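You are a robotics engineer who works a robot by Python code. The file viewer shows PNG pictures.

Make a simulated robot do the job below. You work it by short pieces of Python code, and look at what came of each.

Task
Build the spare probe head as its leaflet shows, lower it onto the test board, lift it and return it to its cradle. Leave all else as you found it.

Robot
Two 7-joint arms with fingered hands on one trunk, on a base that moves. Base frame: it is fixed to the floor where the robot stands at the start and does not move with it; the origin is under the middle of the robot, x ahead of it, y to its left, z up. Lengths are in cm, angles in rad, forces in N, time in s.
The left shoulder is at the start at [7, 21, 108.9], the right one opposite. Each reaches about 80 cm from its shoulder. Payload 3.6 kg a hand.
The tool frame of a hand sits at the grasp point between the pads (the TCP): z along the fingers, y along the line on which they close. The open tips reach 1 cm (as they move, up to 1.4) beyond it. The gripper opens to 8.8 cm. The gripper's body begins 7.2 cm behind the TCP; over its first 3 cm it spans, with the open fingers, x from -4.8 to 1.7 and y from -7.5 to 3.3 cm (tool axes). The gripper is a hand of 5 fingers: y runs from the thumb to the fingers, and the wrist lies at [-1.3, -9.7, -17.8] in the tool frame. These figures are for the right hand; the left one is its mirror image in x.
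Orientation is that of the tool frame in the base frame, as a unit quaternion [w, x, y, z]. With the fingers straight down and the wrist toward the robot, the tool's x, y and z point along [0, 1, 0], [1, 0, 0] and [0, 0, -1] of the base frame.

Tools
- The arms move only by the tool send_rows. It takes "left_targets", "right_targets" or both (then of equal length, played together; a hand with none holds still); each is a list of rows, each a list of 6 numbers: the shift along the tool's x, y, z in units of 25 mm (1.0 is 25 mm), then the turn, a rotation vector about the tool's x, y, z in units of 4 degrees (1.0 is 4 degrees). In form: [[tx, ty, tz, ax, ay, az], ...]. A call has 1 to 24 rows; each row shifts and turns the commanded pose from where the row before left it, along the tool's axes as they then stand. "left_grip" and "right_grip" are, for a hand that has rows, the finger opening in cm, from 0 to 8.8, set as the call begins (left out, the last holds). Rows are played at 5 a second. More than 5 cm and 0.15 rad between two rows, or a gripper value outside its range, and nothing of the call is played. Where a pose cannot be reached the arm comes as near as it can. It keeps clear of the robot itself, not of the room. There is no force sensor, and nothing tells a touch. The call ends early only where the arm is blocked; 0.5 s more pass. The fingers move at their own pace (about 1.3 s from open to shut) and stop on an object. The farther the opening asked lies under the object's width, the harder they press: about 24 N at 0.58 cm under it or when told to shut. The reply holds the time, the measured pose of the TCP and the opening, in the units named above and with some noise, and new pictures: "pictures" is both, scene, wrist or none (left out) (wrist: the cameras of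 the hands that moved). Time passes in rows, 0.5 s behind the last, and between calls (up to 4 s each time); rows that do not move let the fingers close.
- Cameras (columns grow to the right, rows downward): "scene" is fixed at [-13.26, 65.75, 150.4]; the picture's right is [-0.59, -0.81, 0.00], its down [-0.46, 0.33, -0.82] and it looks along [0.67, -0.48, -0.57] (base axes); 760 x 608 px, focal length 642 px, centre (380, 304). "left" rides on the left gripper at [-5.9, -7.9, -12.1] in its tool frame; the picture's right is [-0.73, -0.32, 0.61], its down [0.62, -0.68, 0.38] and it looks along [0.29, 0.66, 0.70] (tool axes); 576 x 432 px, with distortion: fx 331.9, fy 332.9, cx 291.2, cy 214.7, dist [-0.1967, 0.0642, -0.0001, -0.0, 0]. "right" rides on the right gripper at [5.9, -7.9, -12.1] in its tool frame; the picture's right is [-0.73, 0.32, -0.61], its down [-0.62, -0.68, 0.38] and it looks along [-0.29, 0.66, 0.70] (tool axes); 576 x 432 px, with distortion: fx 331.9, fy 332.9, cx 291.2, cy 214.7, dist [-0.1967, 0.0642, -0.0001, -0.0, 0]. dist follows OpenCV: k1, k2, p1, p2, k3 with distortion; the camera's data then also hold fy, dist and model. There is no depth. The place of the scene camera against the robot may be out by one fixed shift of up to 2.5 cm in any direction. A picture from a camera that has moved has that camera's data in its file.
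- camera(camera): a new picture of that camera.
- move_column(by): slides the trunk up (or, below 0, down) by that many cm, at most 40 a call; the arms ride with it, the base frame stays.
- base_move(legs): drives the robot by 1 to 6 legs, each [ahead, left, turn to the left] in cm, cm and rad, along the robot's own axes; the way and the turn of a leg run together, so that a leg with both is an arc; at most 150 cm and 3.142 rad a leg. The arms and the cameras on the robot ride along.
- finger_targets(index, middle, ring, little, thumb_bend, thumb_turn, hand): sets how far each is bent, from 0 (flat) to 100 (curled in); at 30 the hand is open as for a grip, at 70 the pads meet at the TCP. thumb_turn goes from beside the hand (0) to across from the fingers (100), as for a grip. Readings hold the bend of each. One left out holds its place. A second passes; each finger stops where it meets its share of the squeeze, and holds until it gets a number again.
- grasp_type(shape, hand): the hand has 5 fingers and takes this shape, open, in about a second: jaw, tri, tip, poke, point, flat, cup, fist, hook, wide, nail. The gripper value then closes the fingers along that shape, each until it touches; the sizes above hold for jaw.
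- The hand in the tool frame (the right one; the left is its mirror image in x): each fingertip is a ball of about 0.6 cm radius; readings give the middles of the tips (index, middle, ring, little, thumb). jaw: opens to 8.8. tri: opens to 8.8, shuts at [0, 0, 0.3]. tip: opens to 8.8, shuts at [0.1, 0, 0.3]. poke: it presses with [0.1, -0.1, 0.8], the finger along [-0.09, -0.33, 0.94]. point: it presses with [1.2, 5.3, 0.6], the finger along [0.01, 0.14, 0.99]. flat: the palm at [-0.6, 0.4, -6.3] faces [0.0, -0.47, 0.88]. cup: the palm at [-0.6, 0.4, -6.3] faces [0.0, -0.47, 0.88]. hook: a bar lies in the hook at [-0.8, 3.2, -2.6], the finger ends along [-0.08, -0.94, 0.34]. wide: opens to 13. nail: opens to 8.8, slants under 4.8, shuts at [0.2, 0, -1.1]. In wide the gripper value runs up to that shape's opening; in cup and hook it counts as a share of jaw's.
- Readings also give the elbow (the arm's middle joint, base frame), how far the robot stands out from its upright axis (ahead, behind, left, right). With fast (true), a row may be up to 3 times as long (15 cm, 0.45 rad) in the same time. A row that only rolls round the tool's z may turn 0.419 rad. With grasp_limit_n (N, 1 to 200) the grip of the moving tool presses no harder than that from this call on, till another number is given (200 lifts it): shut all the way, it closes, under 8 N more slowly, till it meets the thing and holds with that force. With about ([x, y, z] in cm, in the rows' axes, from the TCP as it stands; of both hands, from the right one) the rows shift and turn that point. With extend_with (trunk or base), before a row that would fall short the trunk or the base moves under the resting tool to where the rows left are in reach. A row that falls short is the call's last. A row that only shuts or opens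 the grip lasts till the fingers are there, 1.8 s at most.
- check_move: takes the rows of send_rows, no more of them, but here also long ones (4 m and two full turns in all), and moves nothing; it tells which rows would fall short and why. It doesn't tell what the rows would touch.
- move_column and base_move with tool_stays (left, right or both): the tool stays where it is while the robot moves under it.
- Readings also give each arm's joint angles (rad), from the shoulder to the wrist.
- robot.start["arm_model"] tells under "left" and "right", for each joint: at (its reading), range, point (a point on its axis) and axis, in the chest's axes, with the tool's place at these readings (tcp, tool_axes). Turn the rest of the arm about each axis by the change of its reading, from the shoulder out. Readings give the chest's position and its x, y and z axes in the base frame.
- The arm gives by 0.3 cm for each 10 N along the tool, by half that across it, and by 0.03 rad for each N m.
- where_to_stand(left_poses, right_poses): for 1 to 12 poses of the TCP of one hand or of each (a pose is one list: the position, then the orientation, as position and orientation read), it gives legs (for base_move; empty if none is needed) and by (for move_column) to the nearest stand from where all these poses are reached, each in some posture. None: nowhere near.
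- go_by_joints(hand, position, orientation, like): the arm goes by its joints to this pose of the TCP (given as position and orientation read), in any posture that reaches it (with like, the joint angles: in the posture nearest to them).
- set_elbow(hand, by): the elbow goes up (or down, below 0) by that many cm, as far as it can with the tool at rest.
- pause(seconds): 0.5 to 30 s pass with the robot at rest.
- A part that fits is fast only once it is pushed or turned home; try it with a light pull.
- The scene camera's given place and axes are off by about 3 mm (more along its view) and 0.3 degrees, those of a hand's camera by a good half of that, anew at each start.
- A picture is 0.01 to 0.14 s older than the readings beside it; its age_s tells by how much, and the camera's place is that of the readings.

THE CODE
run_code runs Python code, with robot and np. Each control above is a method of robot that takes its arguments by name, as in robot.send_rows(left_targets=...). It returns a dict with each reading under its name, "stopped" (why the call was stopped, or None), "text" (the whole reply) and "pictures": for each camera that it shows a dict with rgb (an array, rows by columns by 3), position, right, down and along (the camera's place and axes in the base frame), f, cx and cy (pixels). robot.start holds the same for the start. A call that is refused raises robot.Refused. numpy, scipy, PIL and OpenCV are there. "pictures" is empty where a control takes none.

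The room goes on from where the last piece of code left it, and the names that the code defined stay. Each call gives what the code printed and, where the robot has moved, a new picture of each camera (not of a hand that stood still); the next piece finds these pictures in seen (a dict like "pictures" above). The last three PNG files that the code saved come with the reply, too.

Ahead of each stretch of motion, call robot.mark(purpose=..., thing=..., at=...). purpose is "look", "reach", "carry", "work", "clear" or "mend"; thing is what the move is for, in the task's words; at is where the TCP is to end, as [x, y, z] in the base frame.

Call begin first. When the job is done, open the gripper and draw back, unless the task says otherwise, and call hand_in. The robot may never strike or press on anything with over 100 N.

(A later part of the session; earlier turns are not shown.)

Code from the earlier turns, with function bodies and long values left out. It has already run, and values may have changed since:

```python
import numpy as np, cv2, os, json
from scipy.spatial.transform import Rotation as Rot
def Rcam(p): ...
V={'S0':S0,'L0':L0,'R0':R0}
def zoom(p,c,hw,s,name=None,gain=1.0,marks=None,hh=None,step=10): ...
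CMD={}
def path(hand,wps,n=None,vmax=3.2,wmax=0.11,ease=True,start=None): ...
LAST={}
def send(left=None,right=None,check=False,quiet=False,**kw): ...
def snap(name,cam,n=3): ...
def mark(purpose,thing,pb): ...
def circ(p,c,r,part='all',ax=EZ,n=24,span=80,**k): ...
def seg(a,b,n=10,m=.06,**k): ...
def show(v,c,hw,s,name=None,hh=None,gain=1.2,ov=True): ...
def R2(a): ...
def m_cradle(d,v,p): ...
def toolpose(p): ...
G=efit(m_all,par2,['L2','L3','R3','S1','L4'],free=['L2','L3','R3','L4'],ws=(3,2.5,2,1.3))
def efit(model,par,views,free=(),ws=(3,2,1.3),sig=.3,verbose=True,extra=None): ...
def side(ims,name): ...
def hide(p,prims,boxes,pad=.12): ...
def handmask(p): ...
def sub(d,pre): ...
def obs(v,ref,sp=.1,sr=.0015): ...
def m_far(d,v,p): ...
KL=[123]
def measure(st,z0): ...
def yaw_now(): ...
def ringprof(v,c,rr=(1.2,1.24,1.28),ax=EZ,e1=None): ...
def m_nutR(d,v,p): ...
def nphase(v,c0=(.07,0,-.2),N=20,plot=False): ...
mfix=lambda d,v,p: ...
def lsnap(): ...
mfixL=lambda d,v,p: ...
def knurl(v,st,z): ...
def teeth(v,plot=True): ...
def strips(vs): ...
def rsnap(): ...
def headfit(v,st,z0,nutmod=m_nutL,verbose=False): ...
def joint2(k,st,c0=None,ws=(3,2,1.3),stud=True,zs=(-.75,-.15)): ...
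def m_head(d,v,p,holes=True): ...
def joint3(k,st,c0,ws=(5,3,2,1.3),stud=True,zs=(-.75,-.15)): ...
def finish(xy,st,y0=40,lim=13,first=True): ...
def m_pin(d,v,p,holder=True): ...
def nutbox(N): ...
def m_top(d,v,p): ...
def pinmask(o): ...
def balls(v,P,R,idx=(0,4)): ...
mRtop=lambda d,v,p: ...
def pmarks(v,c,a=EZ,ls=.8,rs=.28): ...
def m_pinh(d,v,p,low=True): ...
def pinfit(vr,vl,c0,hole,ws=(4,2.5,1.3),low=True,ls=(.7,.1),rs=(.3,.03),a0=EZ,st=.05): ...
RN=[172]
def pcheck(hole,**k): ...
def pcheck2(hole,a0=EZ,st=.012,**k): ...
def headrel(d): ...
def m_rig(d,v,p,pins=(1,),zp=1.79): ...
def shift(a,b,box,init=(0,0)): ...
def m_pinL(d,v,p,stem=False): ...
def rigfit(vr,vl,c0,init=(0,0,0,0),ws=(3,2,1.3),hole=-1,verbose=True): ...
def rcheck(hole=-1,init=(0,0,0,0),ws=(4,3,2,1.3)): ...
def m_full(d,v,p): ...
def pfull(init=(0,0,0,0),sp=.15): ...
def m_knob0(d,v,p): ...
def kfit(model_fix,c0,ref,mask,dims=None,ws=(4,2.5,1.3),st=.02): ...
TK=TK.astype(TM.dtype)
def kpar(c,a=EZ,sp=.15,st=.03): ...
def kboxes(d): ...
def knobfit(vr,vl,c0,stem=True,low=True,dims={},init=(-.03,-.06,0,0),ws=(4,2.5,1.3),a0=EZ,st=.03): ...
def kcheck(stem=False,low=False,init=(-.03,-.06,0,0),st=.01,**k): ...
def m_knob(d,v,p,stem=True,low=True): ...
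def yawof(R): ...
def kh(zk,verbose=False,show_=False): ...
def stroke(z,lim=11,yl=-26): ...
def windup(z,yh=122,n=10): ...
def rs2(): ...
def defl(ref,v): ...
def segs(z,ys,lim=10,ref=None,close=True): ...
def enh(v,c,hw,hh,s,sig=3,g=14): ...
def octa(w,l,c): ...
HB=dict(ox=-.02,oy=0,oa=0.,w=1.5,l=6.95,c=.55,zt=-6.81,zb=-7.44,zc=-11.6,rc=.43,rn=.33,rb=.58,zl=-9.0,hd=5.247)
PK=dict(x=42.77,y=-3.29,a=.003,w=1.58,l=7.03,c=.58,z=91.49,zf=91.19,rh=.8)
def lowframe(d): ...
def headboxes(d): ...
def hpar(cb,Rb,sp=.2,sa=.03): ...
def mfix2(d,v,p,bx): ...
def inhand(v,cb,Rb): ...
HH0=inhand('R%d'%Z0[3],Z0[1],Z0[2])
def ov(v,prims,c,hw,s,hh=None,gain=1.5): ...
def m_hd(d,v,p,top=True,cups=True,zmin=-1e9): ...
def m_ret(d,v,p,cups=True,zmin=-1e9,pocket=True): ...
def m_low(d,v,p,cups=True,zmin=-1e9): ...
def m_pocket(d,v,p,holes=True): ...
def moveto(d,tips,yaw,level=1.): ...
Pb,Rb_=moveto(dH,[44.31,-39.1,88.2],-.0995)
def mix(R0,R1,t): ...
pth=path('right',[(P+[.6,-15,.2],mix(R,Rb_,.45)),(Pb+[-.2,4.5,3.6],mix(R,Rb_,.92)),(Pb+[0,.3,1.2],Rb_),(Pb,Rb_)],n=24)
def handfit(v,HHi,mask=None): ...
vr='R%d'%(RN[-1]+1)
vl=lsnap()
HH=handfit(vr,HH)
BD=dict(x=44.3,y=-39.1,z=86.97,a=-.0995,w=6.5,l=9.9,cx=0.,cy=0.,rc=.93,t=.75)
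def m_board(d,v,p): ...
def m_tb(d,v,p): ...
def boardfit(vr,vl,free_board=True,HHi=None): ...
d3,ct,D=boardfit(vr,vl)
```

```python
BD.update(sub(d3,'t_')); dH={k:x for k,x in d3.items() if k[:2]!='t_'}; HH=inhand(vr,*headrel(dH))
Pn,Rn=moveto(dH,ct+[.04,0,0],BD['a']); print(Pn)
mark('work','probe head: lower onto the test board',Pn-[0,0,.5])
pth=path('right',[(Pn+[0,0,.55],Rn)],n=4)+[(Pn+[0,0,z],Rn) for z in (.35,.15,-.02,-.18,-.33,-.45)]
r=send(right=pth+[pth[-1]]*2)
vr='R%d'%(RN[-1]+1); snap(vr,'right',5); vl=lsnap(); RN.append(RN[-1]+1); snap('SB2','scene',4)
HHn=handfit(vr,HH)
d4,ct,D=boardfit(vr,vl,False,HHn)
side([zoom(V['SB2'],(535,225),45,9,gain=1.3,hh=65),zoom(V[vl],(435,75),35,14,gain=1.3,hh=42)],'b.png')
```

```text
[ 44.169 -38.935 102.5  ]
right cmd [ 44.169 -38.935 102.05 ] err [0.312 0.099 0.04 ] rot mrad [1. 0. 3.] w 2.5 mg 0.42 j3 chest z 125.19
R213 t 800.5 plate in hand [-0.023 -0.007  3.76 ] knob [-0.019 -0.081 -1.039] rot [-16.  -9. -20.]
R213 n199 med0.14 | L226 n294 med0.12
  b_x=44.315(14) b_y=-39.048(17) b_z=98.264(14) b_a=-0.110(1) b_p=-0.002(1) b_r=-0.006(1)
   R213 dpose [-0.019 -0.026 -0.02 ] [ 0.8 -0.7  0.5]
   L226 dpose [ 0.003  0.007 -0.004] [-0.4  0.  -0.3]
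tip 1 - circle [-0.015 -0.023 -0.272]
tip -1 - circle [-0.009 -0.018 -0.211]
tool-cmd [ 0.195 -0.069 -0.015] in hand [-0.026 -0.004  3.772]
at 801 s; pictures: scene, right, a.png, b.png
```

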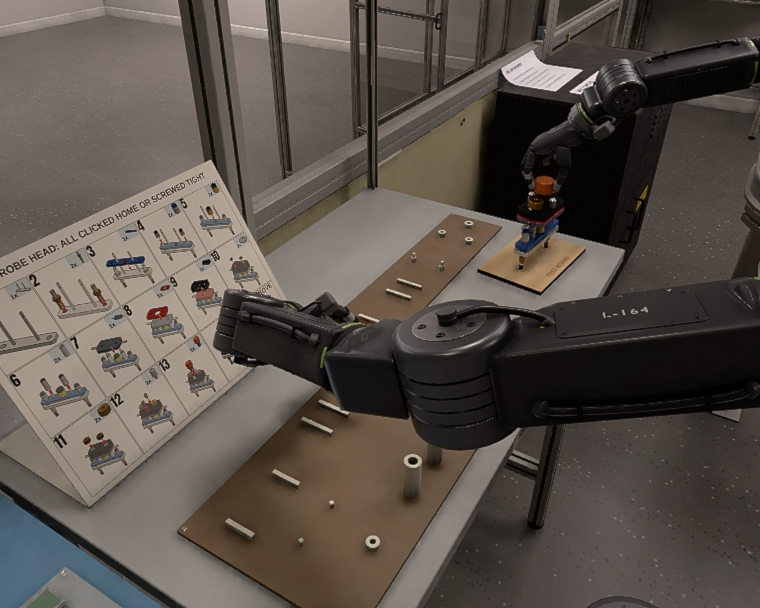

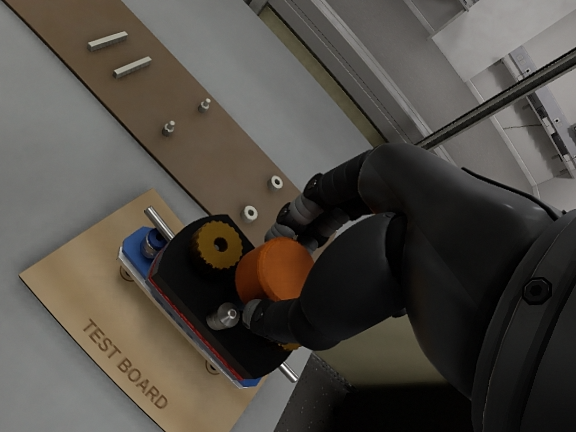

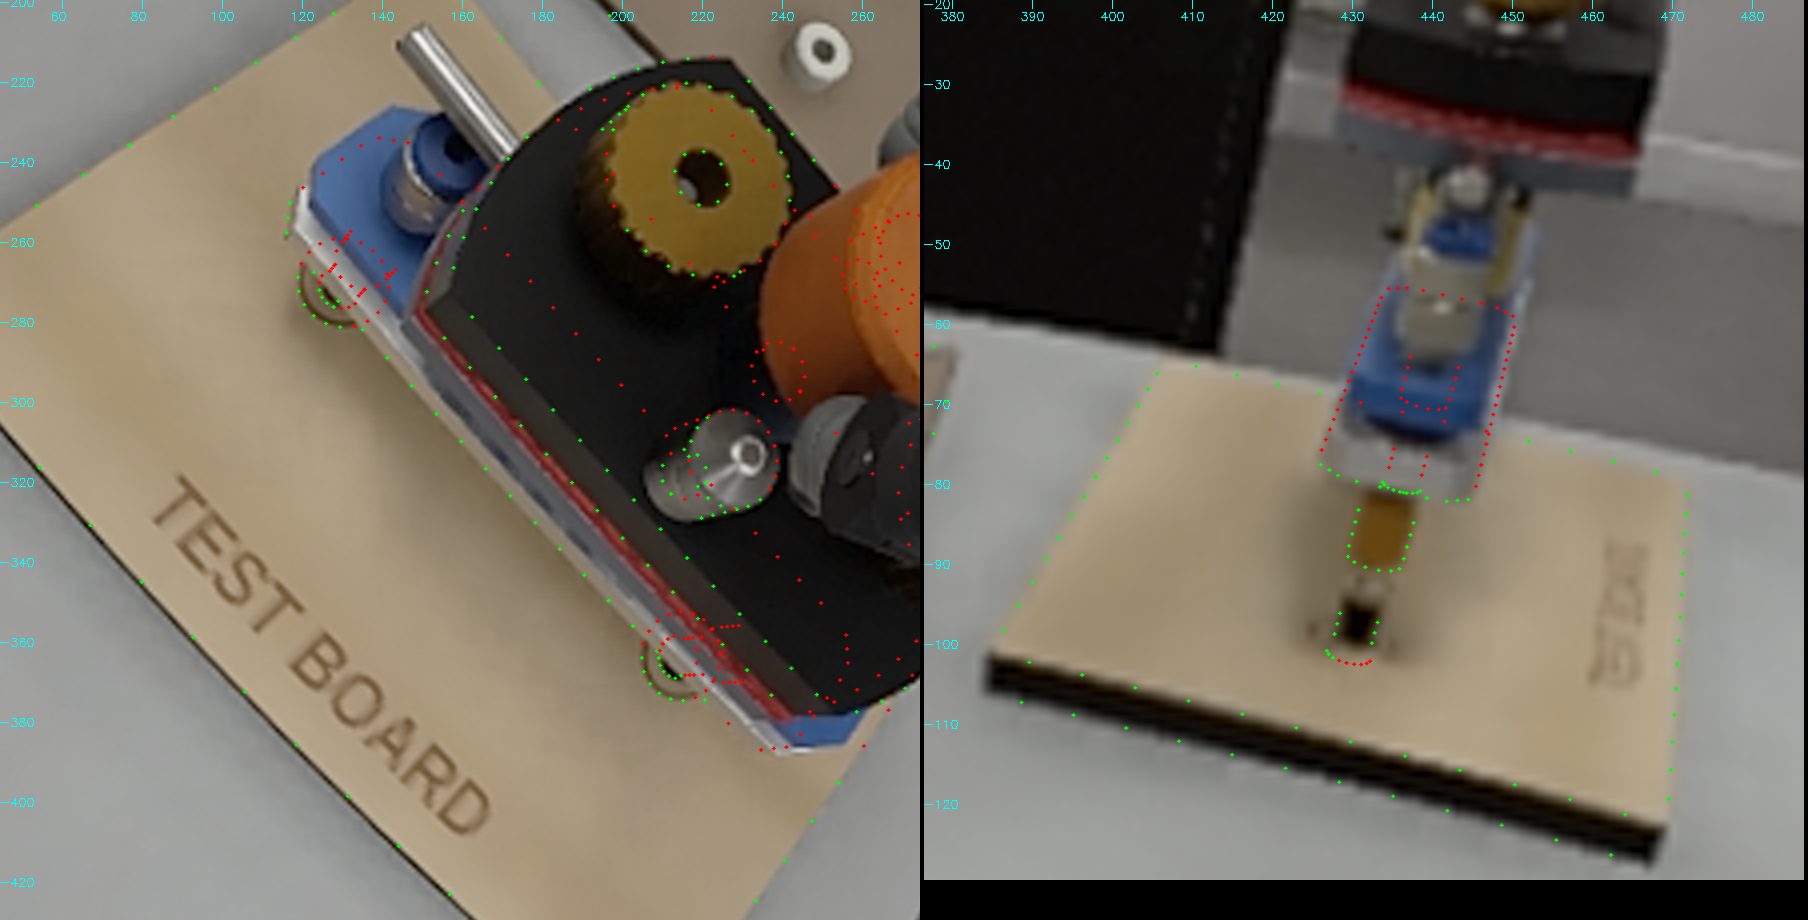

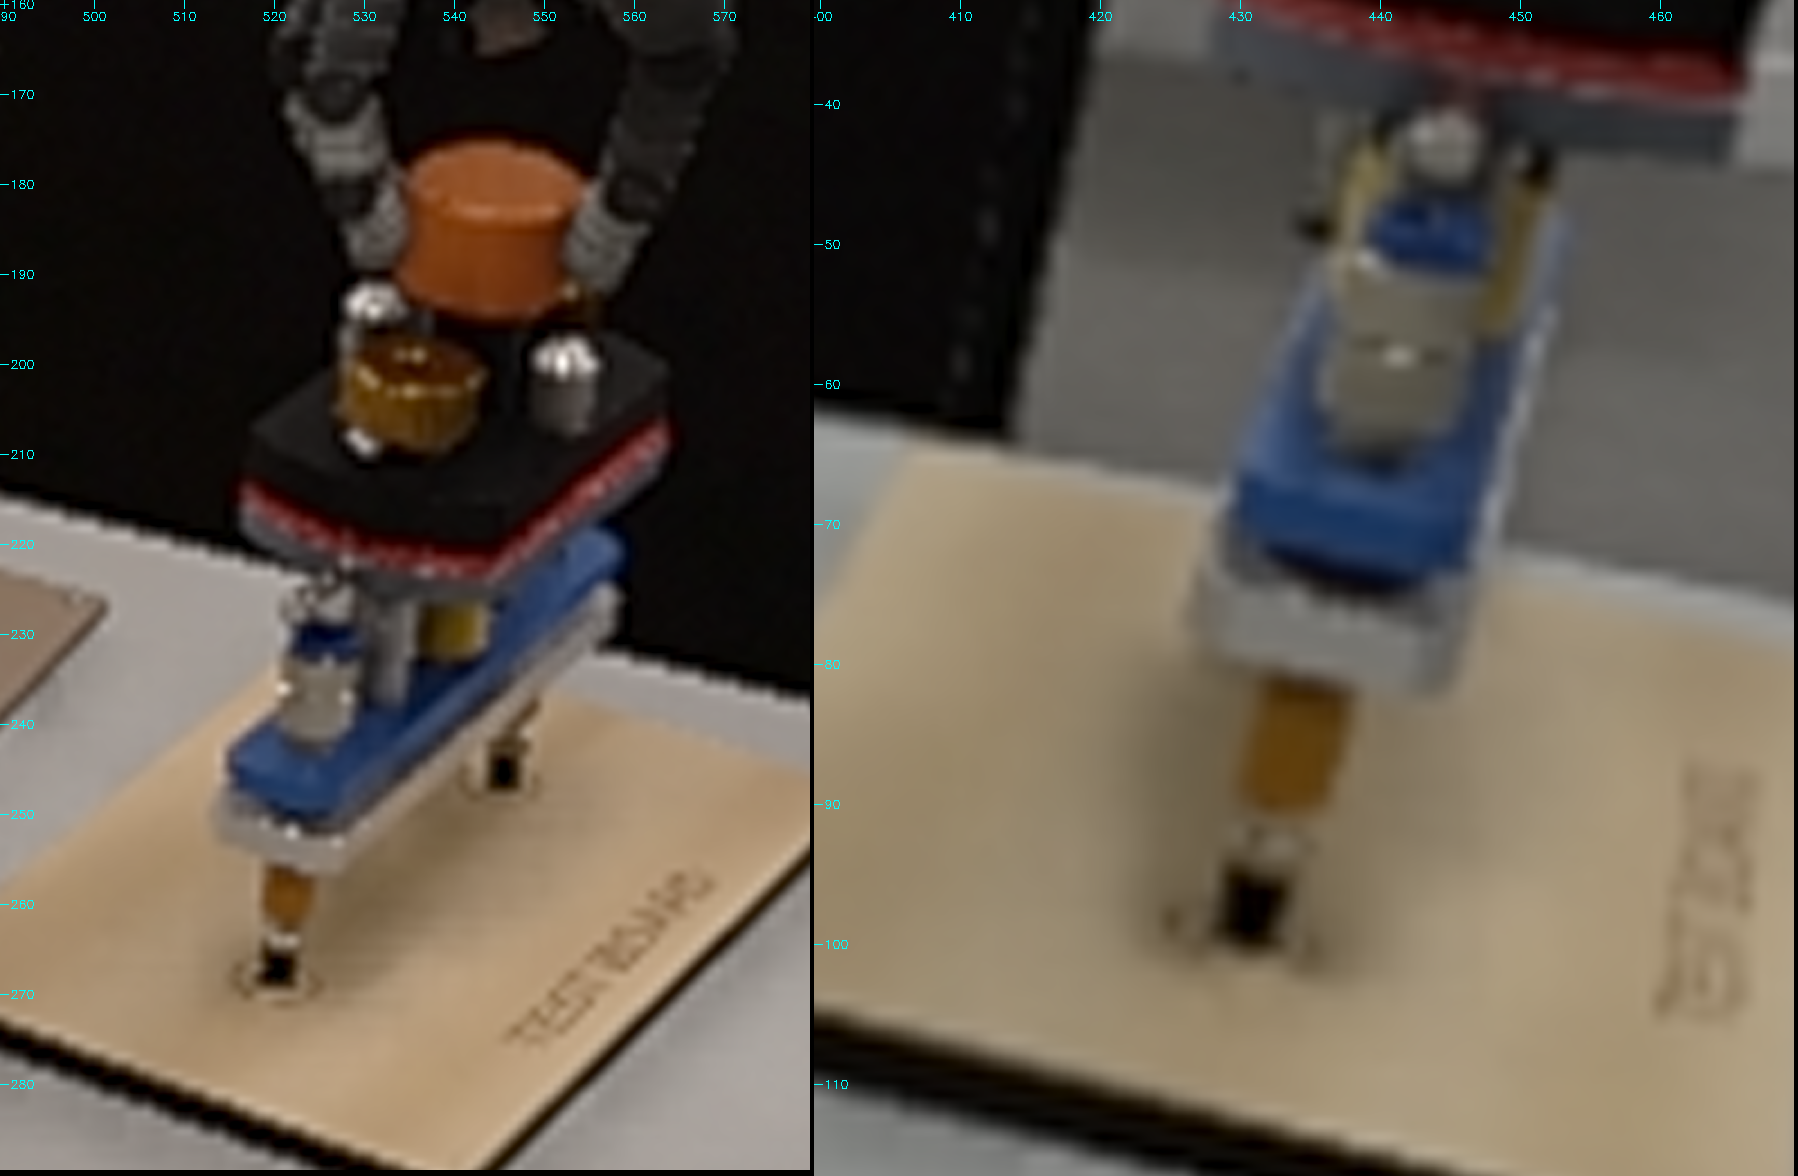

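```python
P,R=CMD['right']
r=send(right=path('right',[P-[0,0,.33]],n=3,ease=False)+[(P-[0,0,.33],R)]*6)
vr='R%d'%(RN[-1]+1); snap(vr,'right',5); vl=lsnap(); RN.append(RN[-1]+1); snap('SB3','scene',4)
HHn=handfit(vr,HHn)
_z=HB['zc']; 
d5,ct,D=boardfit(vr,vl,False,HHn)
side([zoom(V[v],(433,88),20,14,gain=1.3,hh=24) for v in ('L225','L226',vl)],'b.png')
side([zoom(V[v],(533,250),26,12,gain=1.3,hh=26) for v in ('SB','SB2','SB3')],'c.png')
```

```text
right cmd [ 44.169 -38.935 101.72 ] err [0.385 0.015 0.15 ] rot mrad [3. 1. 6.] w 2.52 mg 0.42 j3 chest z 125.19
R214 t 802.5 plate in hand [-0.051 -0.027  3.733] knob [-0.052 -0.085 -1.067] rot [-13.  -8. -21.]
R214 n205 med0.13 | L227 n293 med0.12
  b_x=44.337(14) b_y=-39.061(17) b_z=98.066(14) b_a=-0.107(1) b_p=-0.000(1) b_r=-0.005(1)
   R214 dpose [-0.014 -0.051 -0.018] [ 1.7 -0.5  0.7]
   L227 dpose [ 0.005  0.008 -0.006] [-0.4  0.  -0.4]
tip 1 - circle [-0.033 -0.018 -0.464]
tip -1 - circle [-0.    -0.015 -0.415]
tool-cmd [ 0.233 -0.054  0.091] in hand [-0.054 -0.024  3.746]
at 803 s; pictures: scene, a.png, b.png, c.png
```

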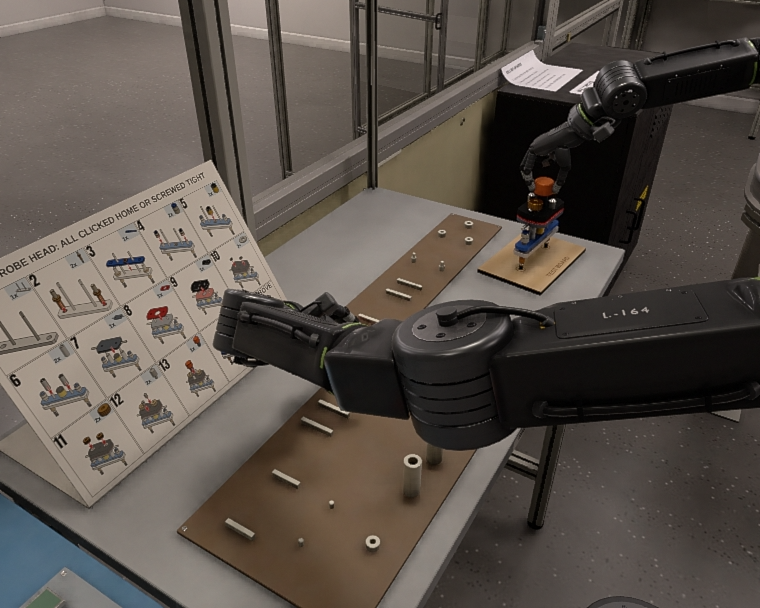

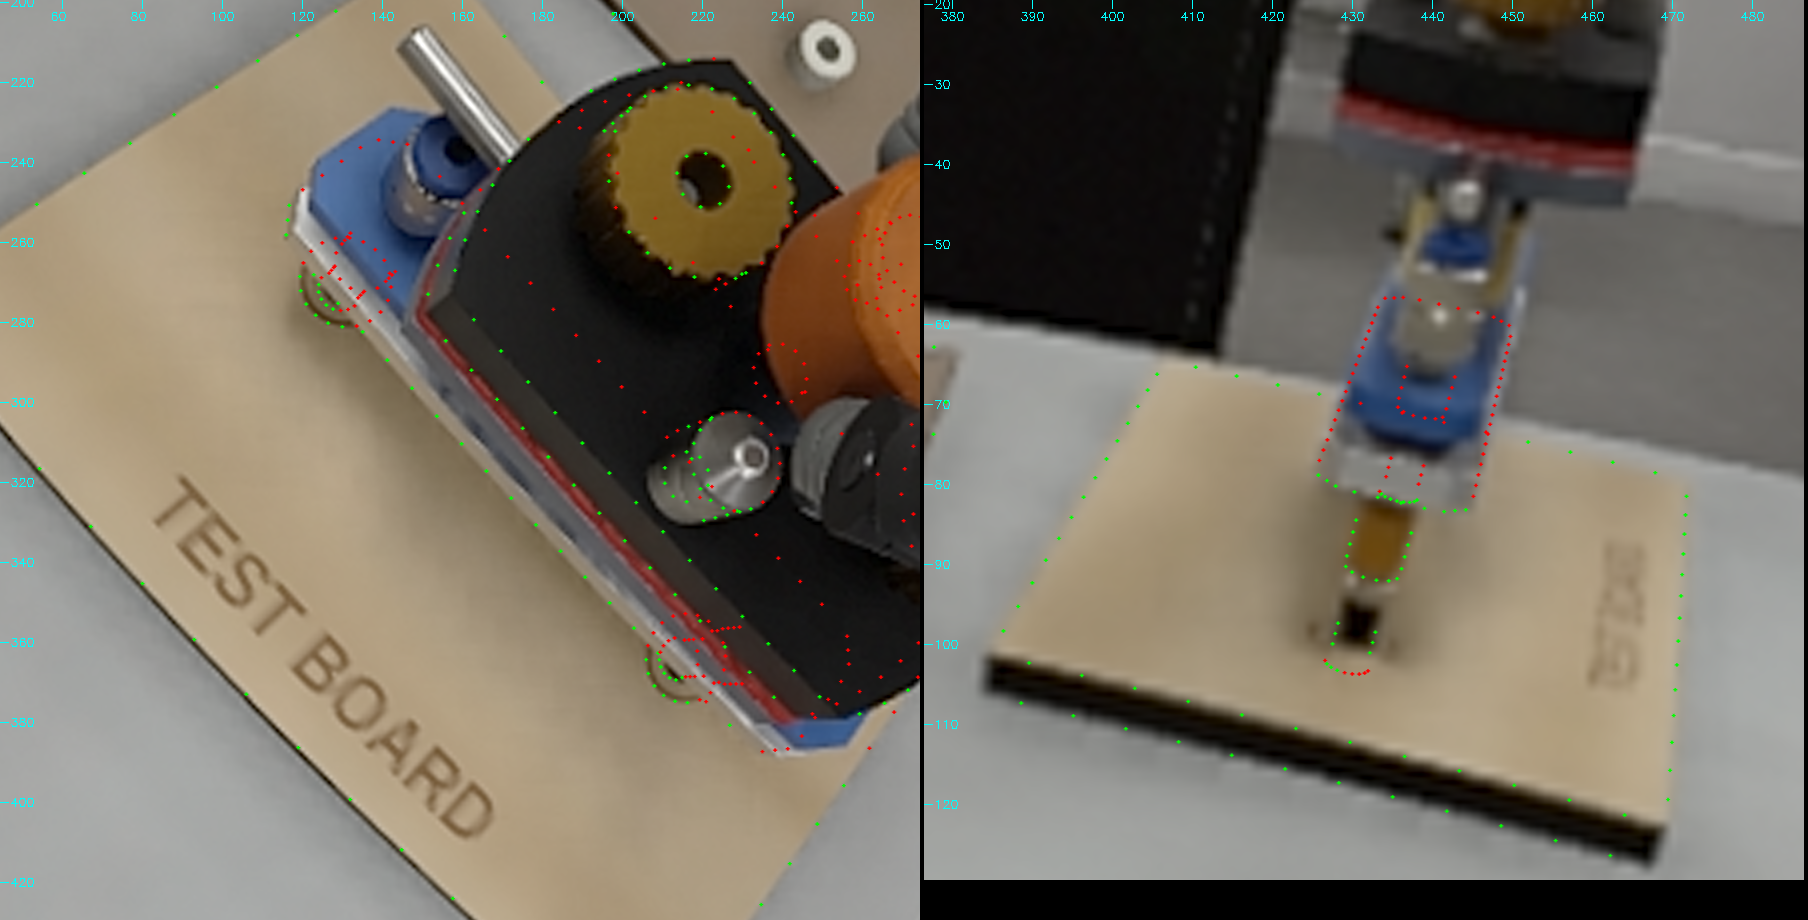

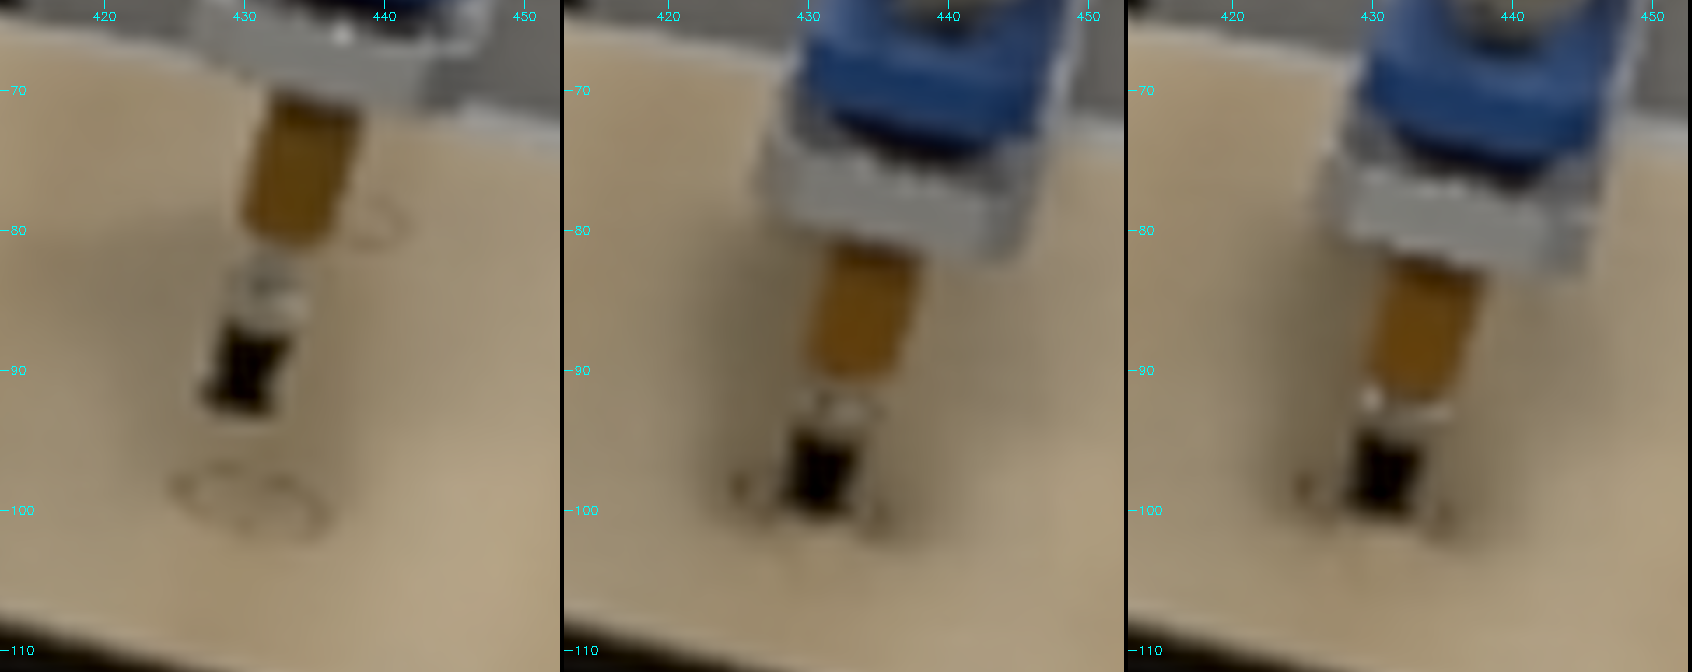

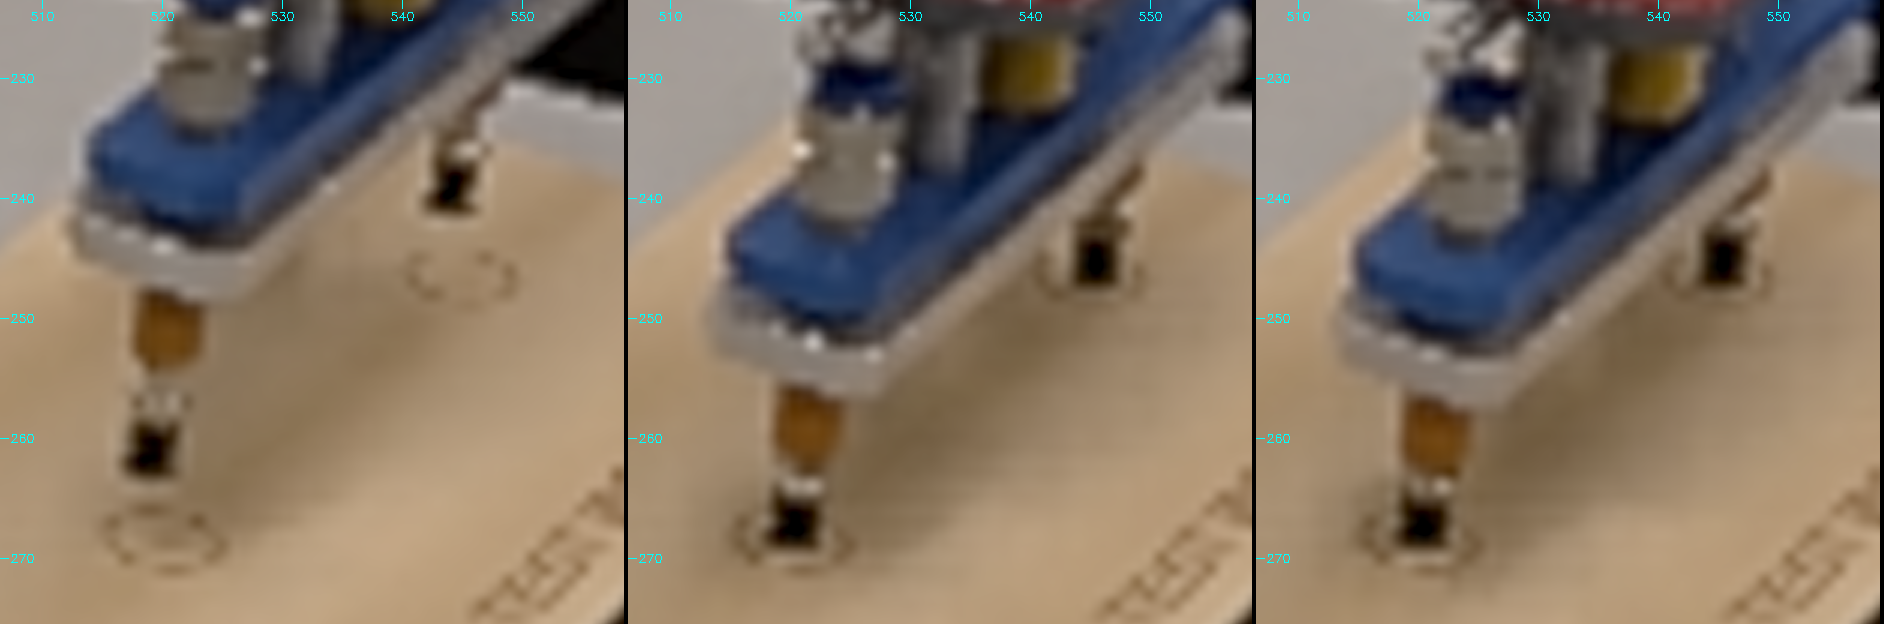

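```python
P,R=CMD['right']
mark('carry','probe head: lift off the test board and return to its cradle',np.array([42.75,-3.3,102.5]))
r=send(right=path('right',[P+[0,0,2.6]],n=6))
vr='R%d'%(RN[-1]+1); snap(vr,'right',5); vl=lsnap(); RN.append(RN[-1]+1)
HHn=handfit(vr,HHn)
d6,ct,D=boardfit(vr,vl,False,HHn); HH=inhand(vr,*headrel(d6))
```

```text
right cmd [ 44.169 -38.935 104.32 ] err [ 0.4    0.182 -0.22 ] rot mrad [2. 3. 6.] w 2.46 mg 0.46 j3 chest z 125.05
R215 t 804.2 plate in hand [-0.093 -0.021  3.827] knob [-0.06  -0.099 -0.972] rot [-17. -15. -19.]
R215 n213 med0.10 | L228 n301 med0.12
  b_x=44.327(15) b_y=-39.112(18) b_z=100.250(13) b_a=-0.111(1) b_p=-0.002(1) b_r=-0.008(1)
   R215 dpose [-0.014 -0.055 -0.019] [ 1.6 -0.4  0.7]
   L228 dpose [0.003 0.009 0.   ] [-0.4  0.1 -0.2]
tip 1 - circle [-0.001 -0.117  1.7  ]
tip -1 - circle [-0.009 -0.11   1.788]
tool-cmd [ 0.215 -0.064 -0.22 ] in hand [-0.099 -0.015  3.851]
at 804 s; pictures: scene, right, a.png
```

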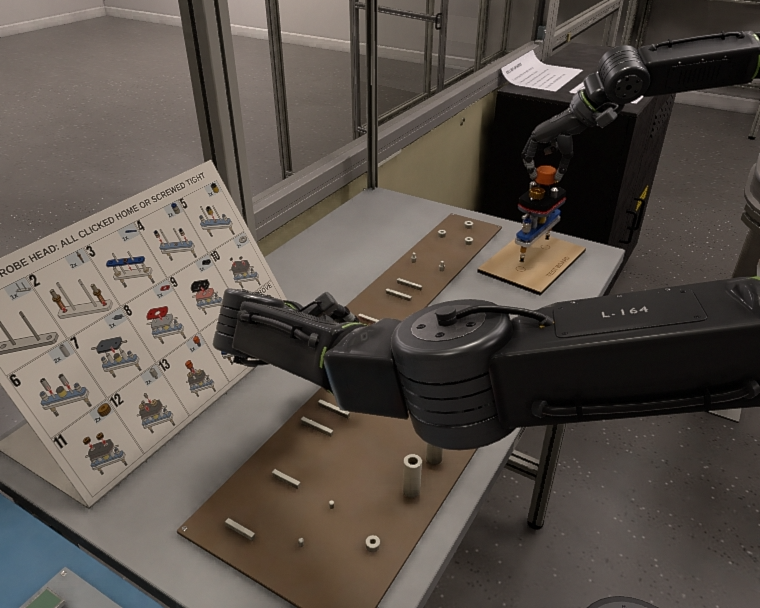

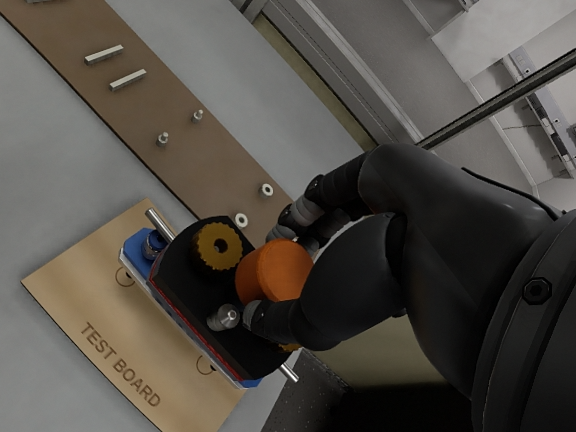

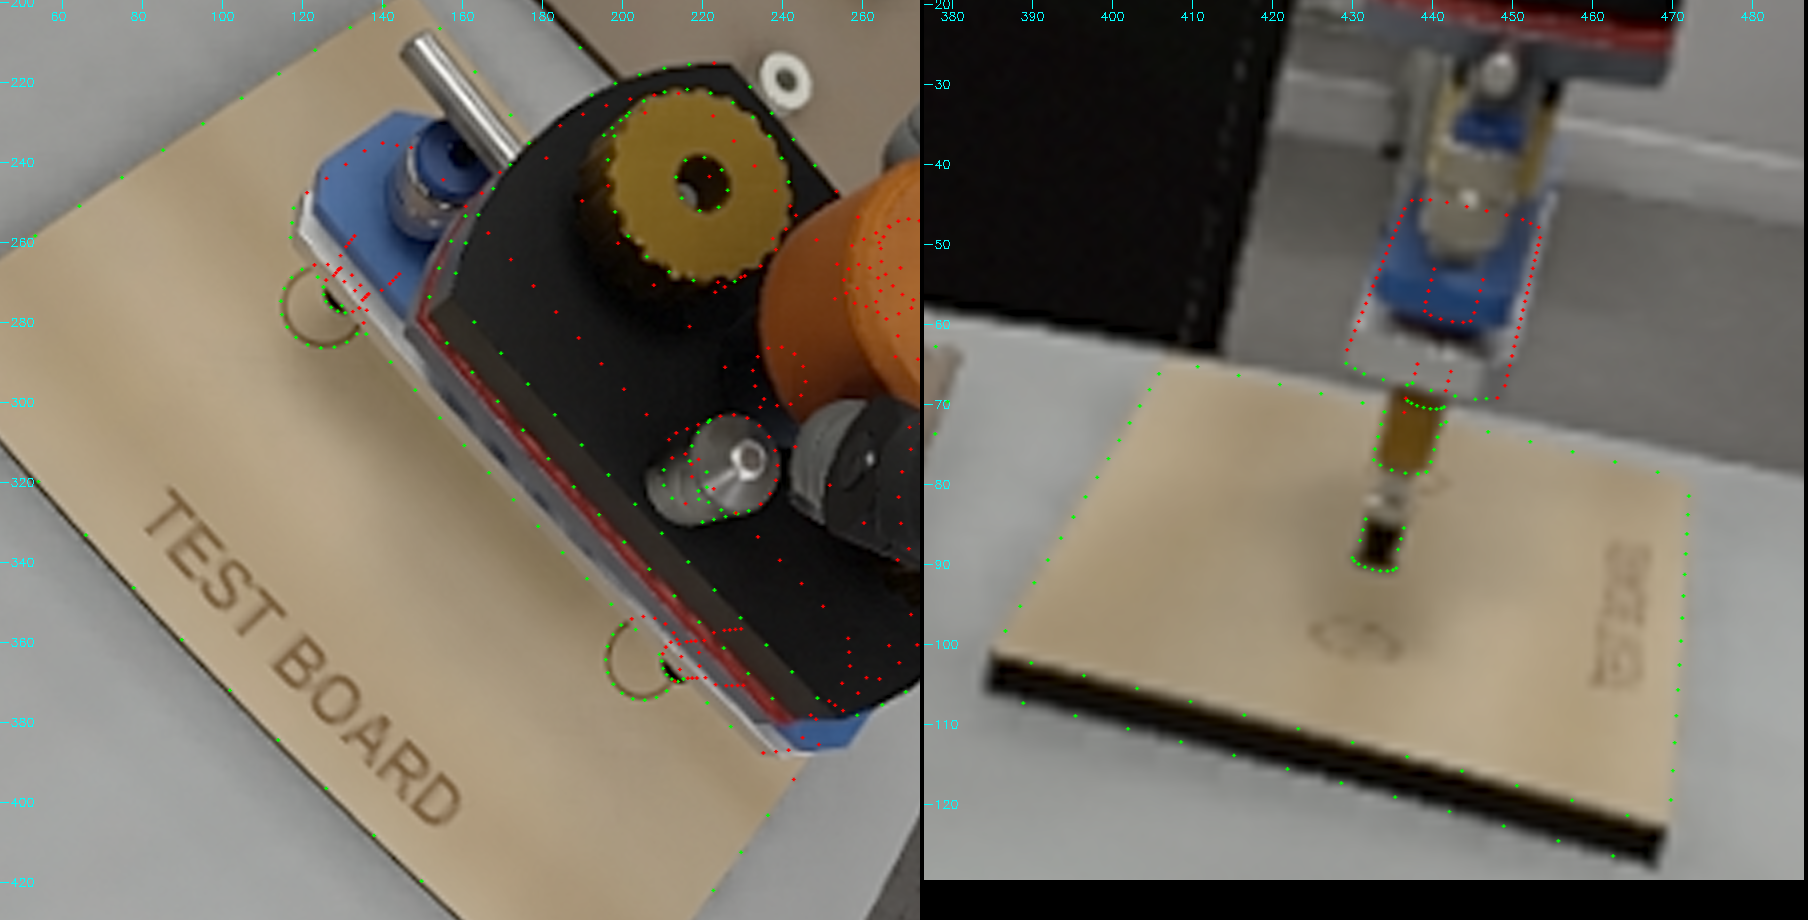

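```python
Pc,Rc_=moveto(d6,[PK['x'],PK['y'],92.7],PK['a']); Pc=Pc+[.2,-.2,0]; print(Pc,yawof(Rc_))
P,R=CMD['right']
pth=path('right',[(P+[0,1.0,2.0],R),(P+[-.3,7,4.7],mix(R,Rc_,.2)),(Pc+[.5,-14,1.6],mix(R,Rc_,.65)),(Pc+[0,-1.2,1.1],Rc_),(Pc,Rc_)],n=24)
print(np.round([p for p,_ in pth],1)[::2])
r=send(right=pth)
def retfit(HHi,cups=True,zmin=-1e9,pocket=True):
    vr='R%d'%(RN[-1]+1); snap(vr,'right',5); RN.append(RN[-1]+1); vl='L%d'%(KL[-1]+1); snap(vl,'left',5); obs(vl,'L%d'%KL[-1]); KL.append(KL[-1]+1); V[vl]['mask']=handmask(V[vl])
    HHn=handfit(vr,HHi); P,R=toolpose(V[vr]); d0={k:x[0] for k,x in hpar(P+R@HHn[0],R@HHn[1]).items()}
    c,Rl,D=lowframe(d0); bx=headboxes(d0)+[(c+Rl@[0,0,-7.1],Rl,(1.7,7,.6))]+[(c+Rl@[0,s*5.247,-9.6],Rl,(.7,.7,2.)) for s in (1,-1)]
    V[vr]['sp']=.3; efit(lambda d,v,p:mfix2(d,v,p,bx),{},[vr],free=[vr],ws=(7,4,2.5,1.3),verbose=False)
    efit(lambda d,v,p:mfix2(d,v,p,bx),{},[vl],free=[vl],ws=(3,2,1.3),verbose=False)
    P,R=toolpose(V[vr])
    for v,sp,sr in ((vr,.05,.002),(vl,.02,.0006)): V[v]['prior']=(V[v]['position'].copy(),Rcam(V[v])); V[v]['sp']=sp; V[v]['sr']=sr
    d=efit(lambda d,v,p:m_ret(d,v,p,cups,zmin,pocket),hpar(P+R@HHn[0],R@HHn[1],.1,.015),[vr,vl],free=[vr,vl],ws=(3,2,1.3))
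    c,Rl,D=lowframe(d); Rp=R2(PK['a']); cp=np.array([PK['x'],PK['y'],PK['z']])
    for s in (1,-1): print('end',s,'base bottom - pocket rim',Rp.T@(c+Rl@[0,s*6,D['zb']]-cp)-[0,s*6,0],'tip',Rp.T@(c+Rl@[0,s*5.247,D['zc']]-cp)-[0,s*5.247,0])
    P,R=toolpose(V[vr]); print('tool-cmd',P-V[vr]['cmd'][0])
    side([show(v,c_,hw,5,hh=hh,gain=1.5) for v,c_,hw,hh in ((vr,(180,315),95,100),(vl,(490,185),70,100))],'a.png'); return d,inhand(vr,*headrel(d))
d7,HH=retfit(HH)
```

```text
[ 42.835  -3.364 108.361] 14.525158109550416
[[ 44.2 -38.6 105.1]
 [ 44.2 -37.4 106.8]
 [ 44.  -34.9 108.2]
 [ 43.9 -31.5 109.1]
 [ 43.7 -27.9 109.5]
 [ 43.6 -23.9 109.8]
 [ 43.4 -19.9 109.9]
 [ 43.3 -15.9 110. ]
 [ 43.1 -12.  109.9]
 [ 42.9  -8.5 109.8]
 [ 42.8  -5.8 109.6]
 [ 42.8  -3.9 109. ]]
right cmd [ 42.835  -3.364 108.361] err [ 0.232  0.06  -0.151] rot mrad [-2.  2.  5.] w 2.41 mg 0.29 j6 chest z 125.24
R216 t 810.6 plate in hand [-0.028 -0.002  3.976] knob [-0.013 -0.008 -0.824] rot [ -2. -12. -35.]
R216 n276 med0.15 | L229 n321 med0.17
  b_x=42.960(7) b_y=-3.452(9) b_z=104.267(7) b_a=0.023(1) b_p=0.011(1) b_r=-0.010(1)
   R216 dpose [-0.011  0.018 -0.011] [-0.5 -0.5  0.2]
   L229 dpose [0.014 0.016 0.005] [-0.3  0.4 -0.1]
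end 1 base bottom - pocket rim [-0.038 -0.247  5.164] tip [-0.07  -0.289  1.137]
end -1 base bottom - pocket rim [ 0.177 -0.244  5.286] tip [ 0.118 -0.287  1.244]
tool-cmd [ 0.182 -0.047 -0.123]
at 811 s; pictures: scene, right, a.png
```

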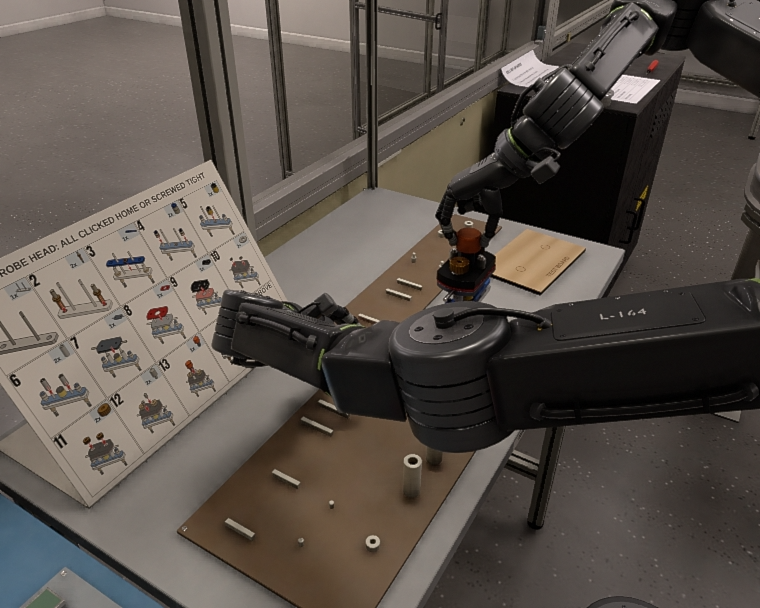

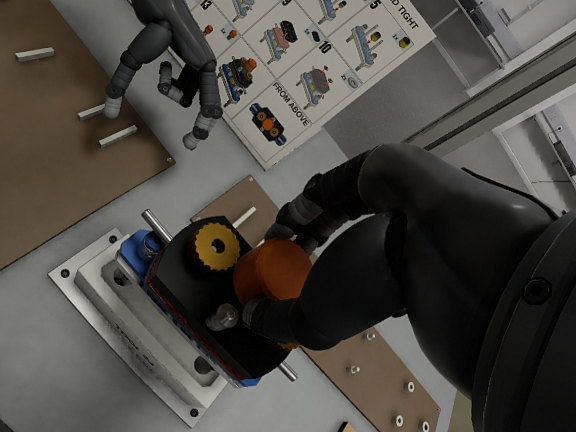

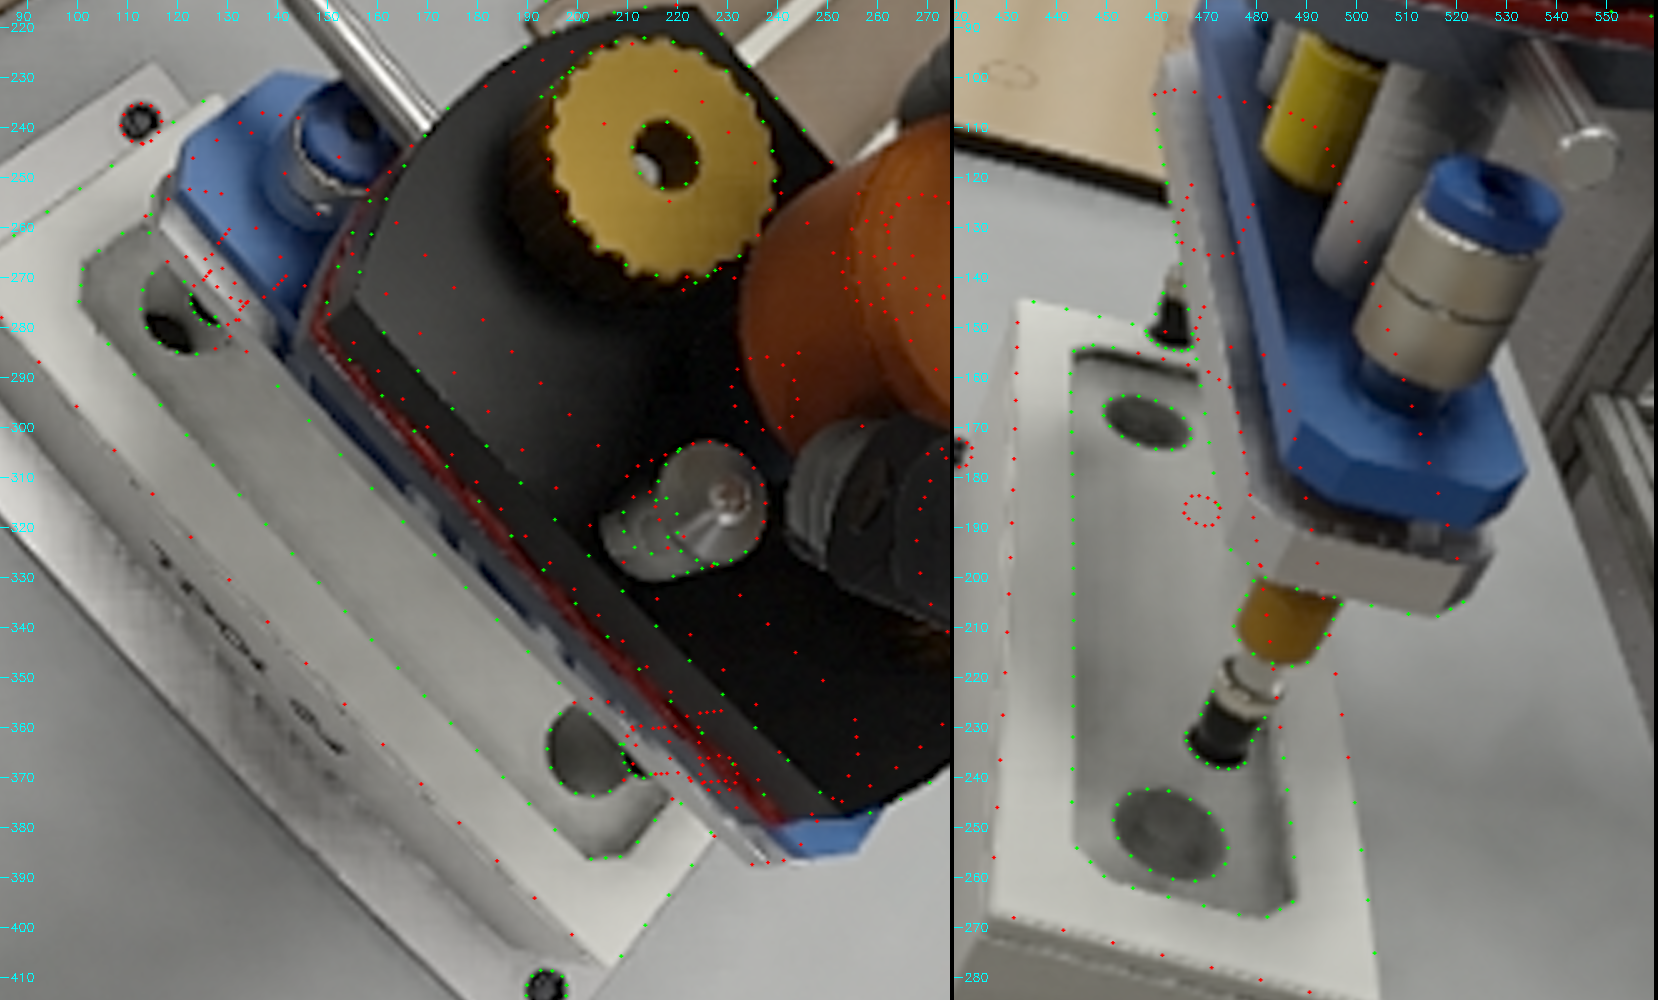

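```python
Pn,Rn=moveto(d7,[PK['x'],PK['y'],87.8],PK['a']); print(Pn)
P,R=CMD['right']
pth=path('right',[(np.r_[Pn[:2],P[2]-1.0],Rn),(Pn,Rn)],n=10)
pth=path('right',[(np.r_[Pn[:2],P[2]-.9],Rn)],n=3,ease=False); pth+=path('right',[(Pn,Rn)],n=8,start=pth[-1])
r=send(right=pth)
d8,HH=retfit(HH,cups=False)
```

```text
[ 42.633  -3.24  103.481]
right cmd [ 42.633  -3.24  103.481] err [ 0.241  0.07  -0.021] rot mrad [ 1. -1.  3.] w 2.48 mg 0.30 j6 chest z 124.86
R217 t 813.5 plate in hand [-0.072 -0.046  3.987] knob [-0.046 -0.023 -0.813] rot [  4. -14. -21.]
R217 n221 med0.18 | L230 n275 med0.16
  b_x=42.686(7) b_y=-3.311(9) b_z=99.413(9) b_a=-0.012(1) b_p=0.004(1) b_r=-0.000(1)
   R217 dpose [0.034 0.015 0.015] [-0.5  1.3 -0.1]
   L230 dpose [-0.008 -0.006 -0.009] [ 0.1 -0.4  0.1]
end 1 base bottom - pocket rim [-0.041 -0.026  0.367] tip [-0.07  -0.027 -3.667]
end -1 base bottom - pocket rim [-0.25  -0.024  0.373] tip [-0.252 -0.026 -3.663]
tool-cmd [ 0.079 -0.006 -0.055]
at 813 s; pictures: scene, right, a.png
```

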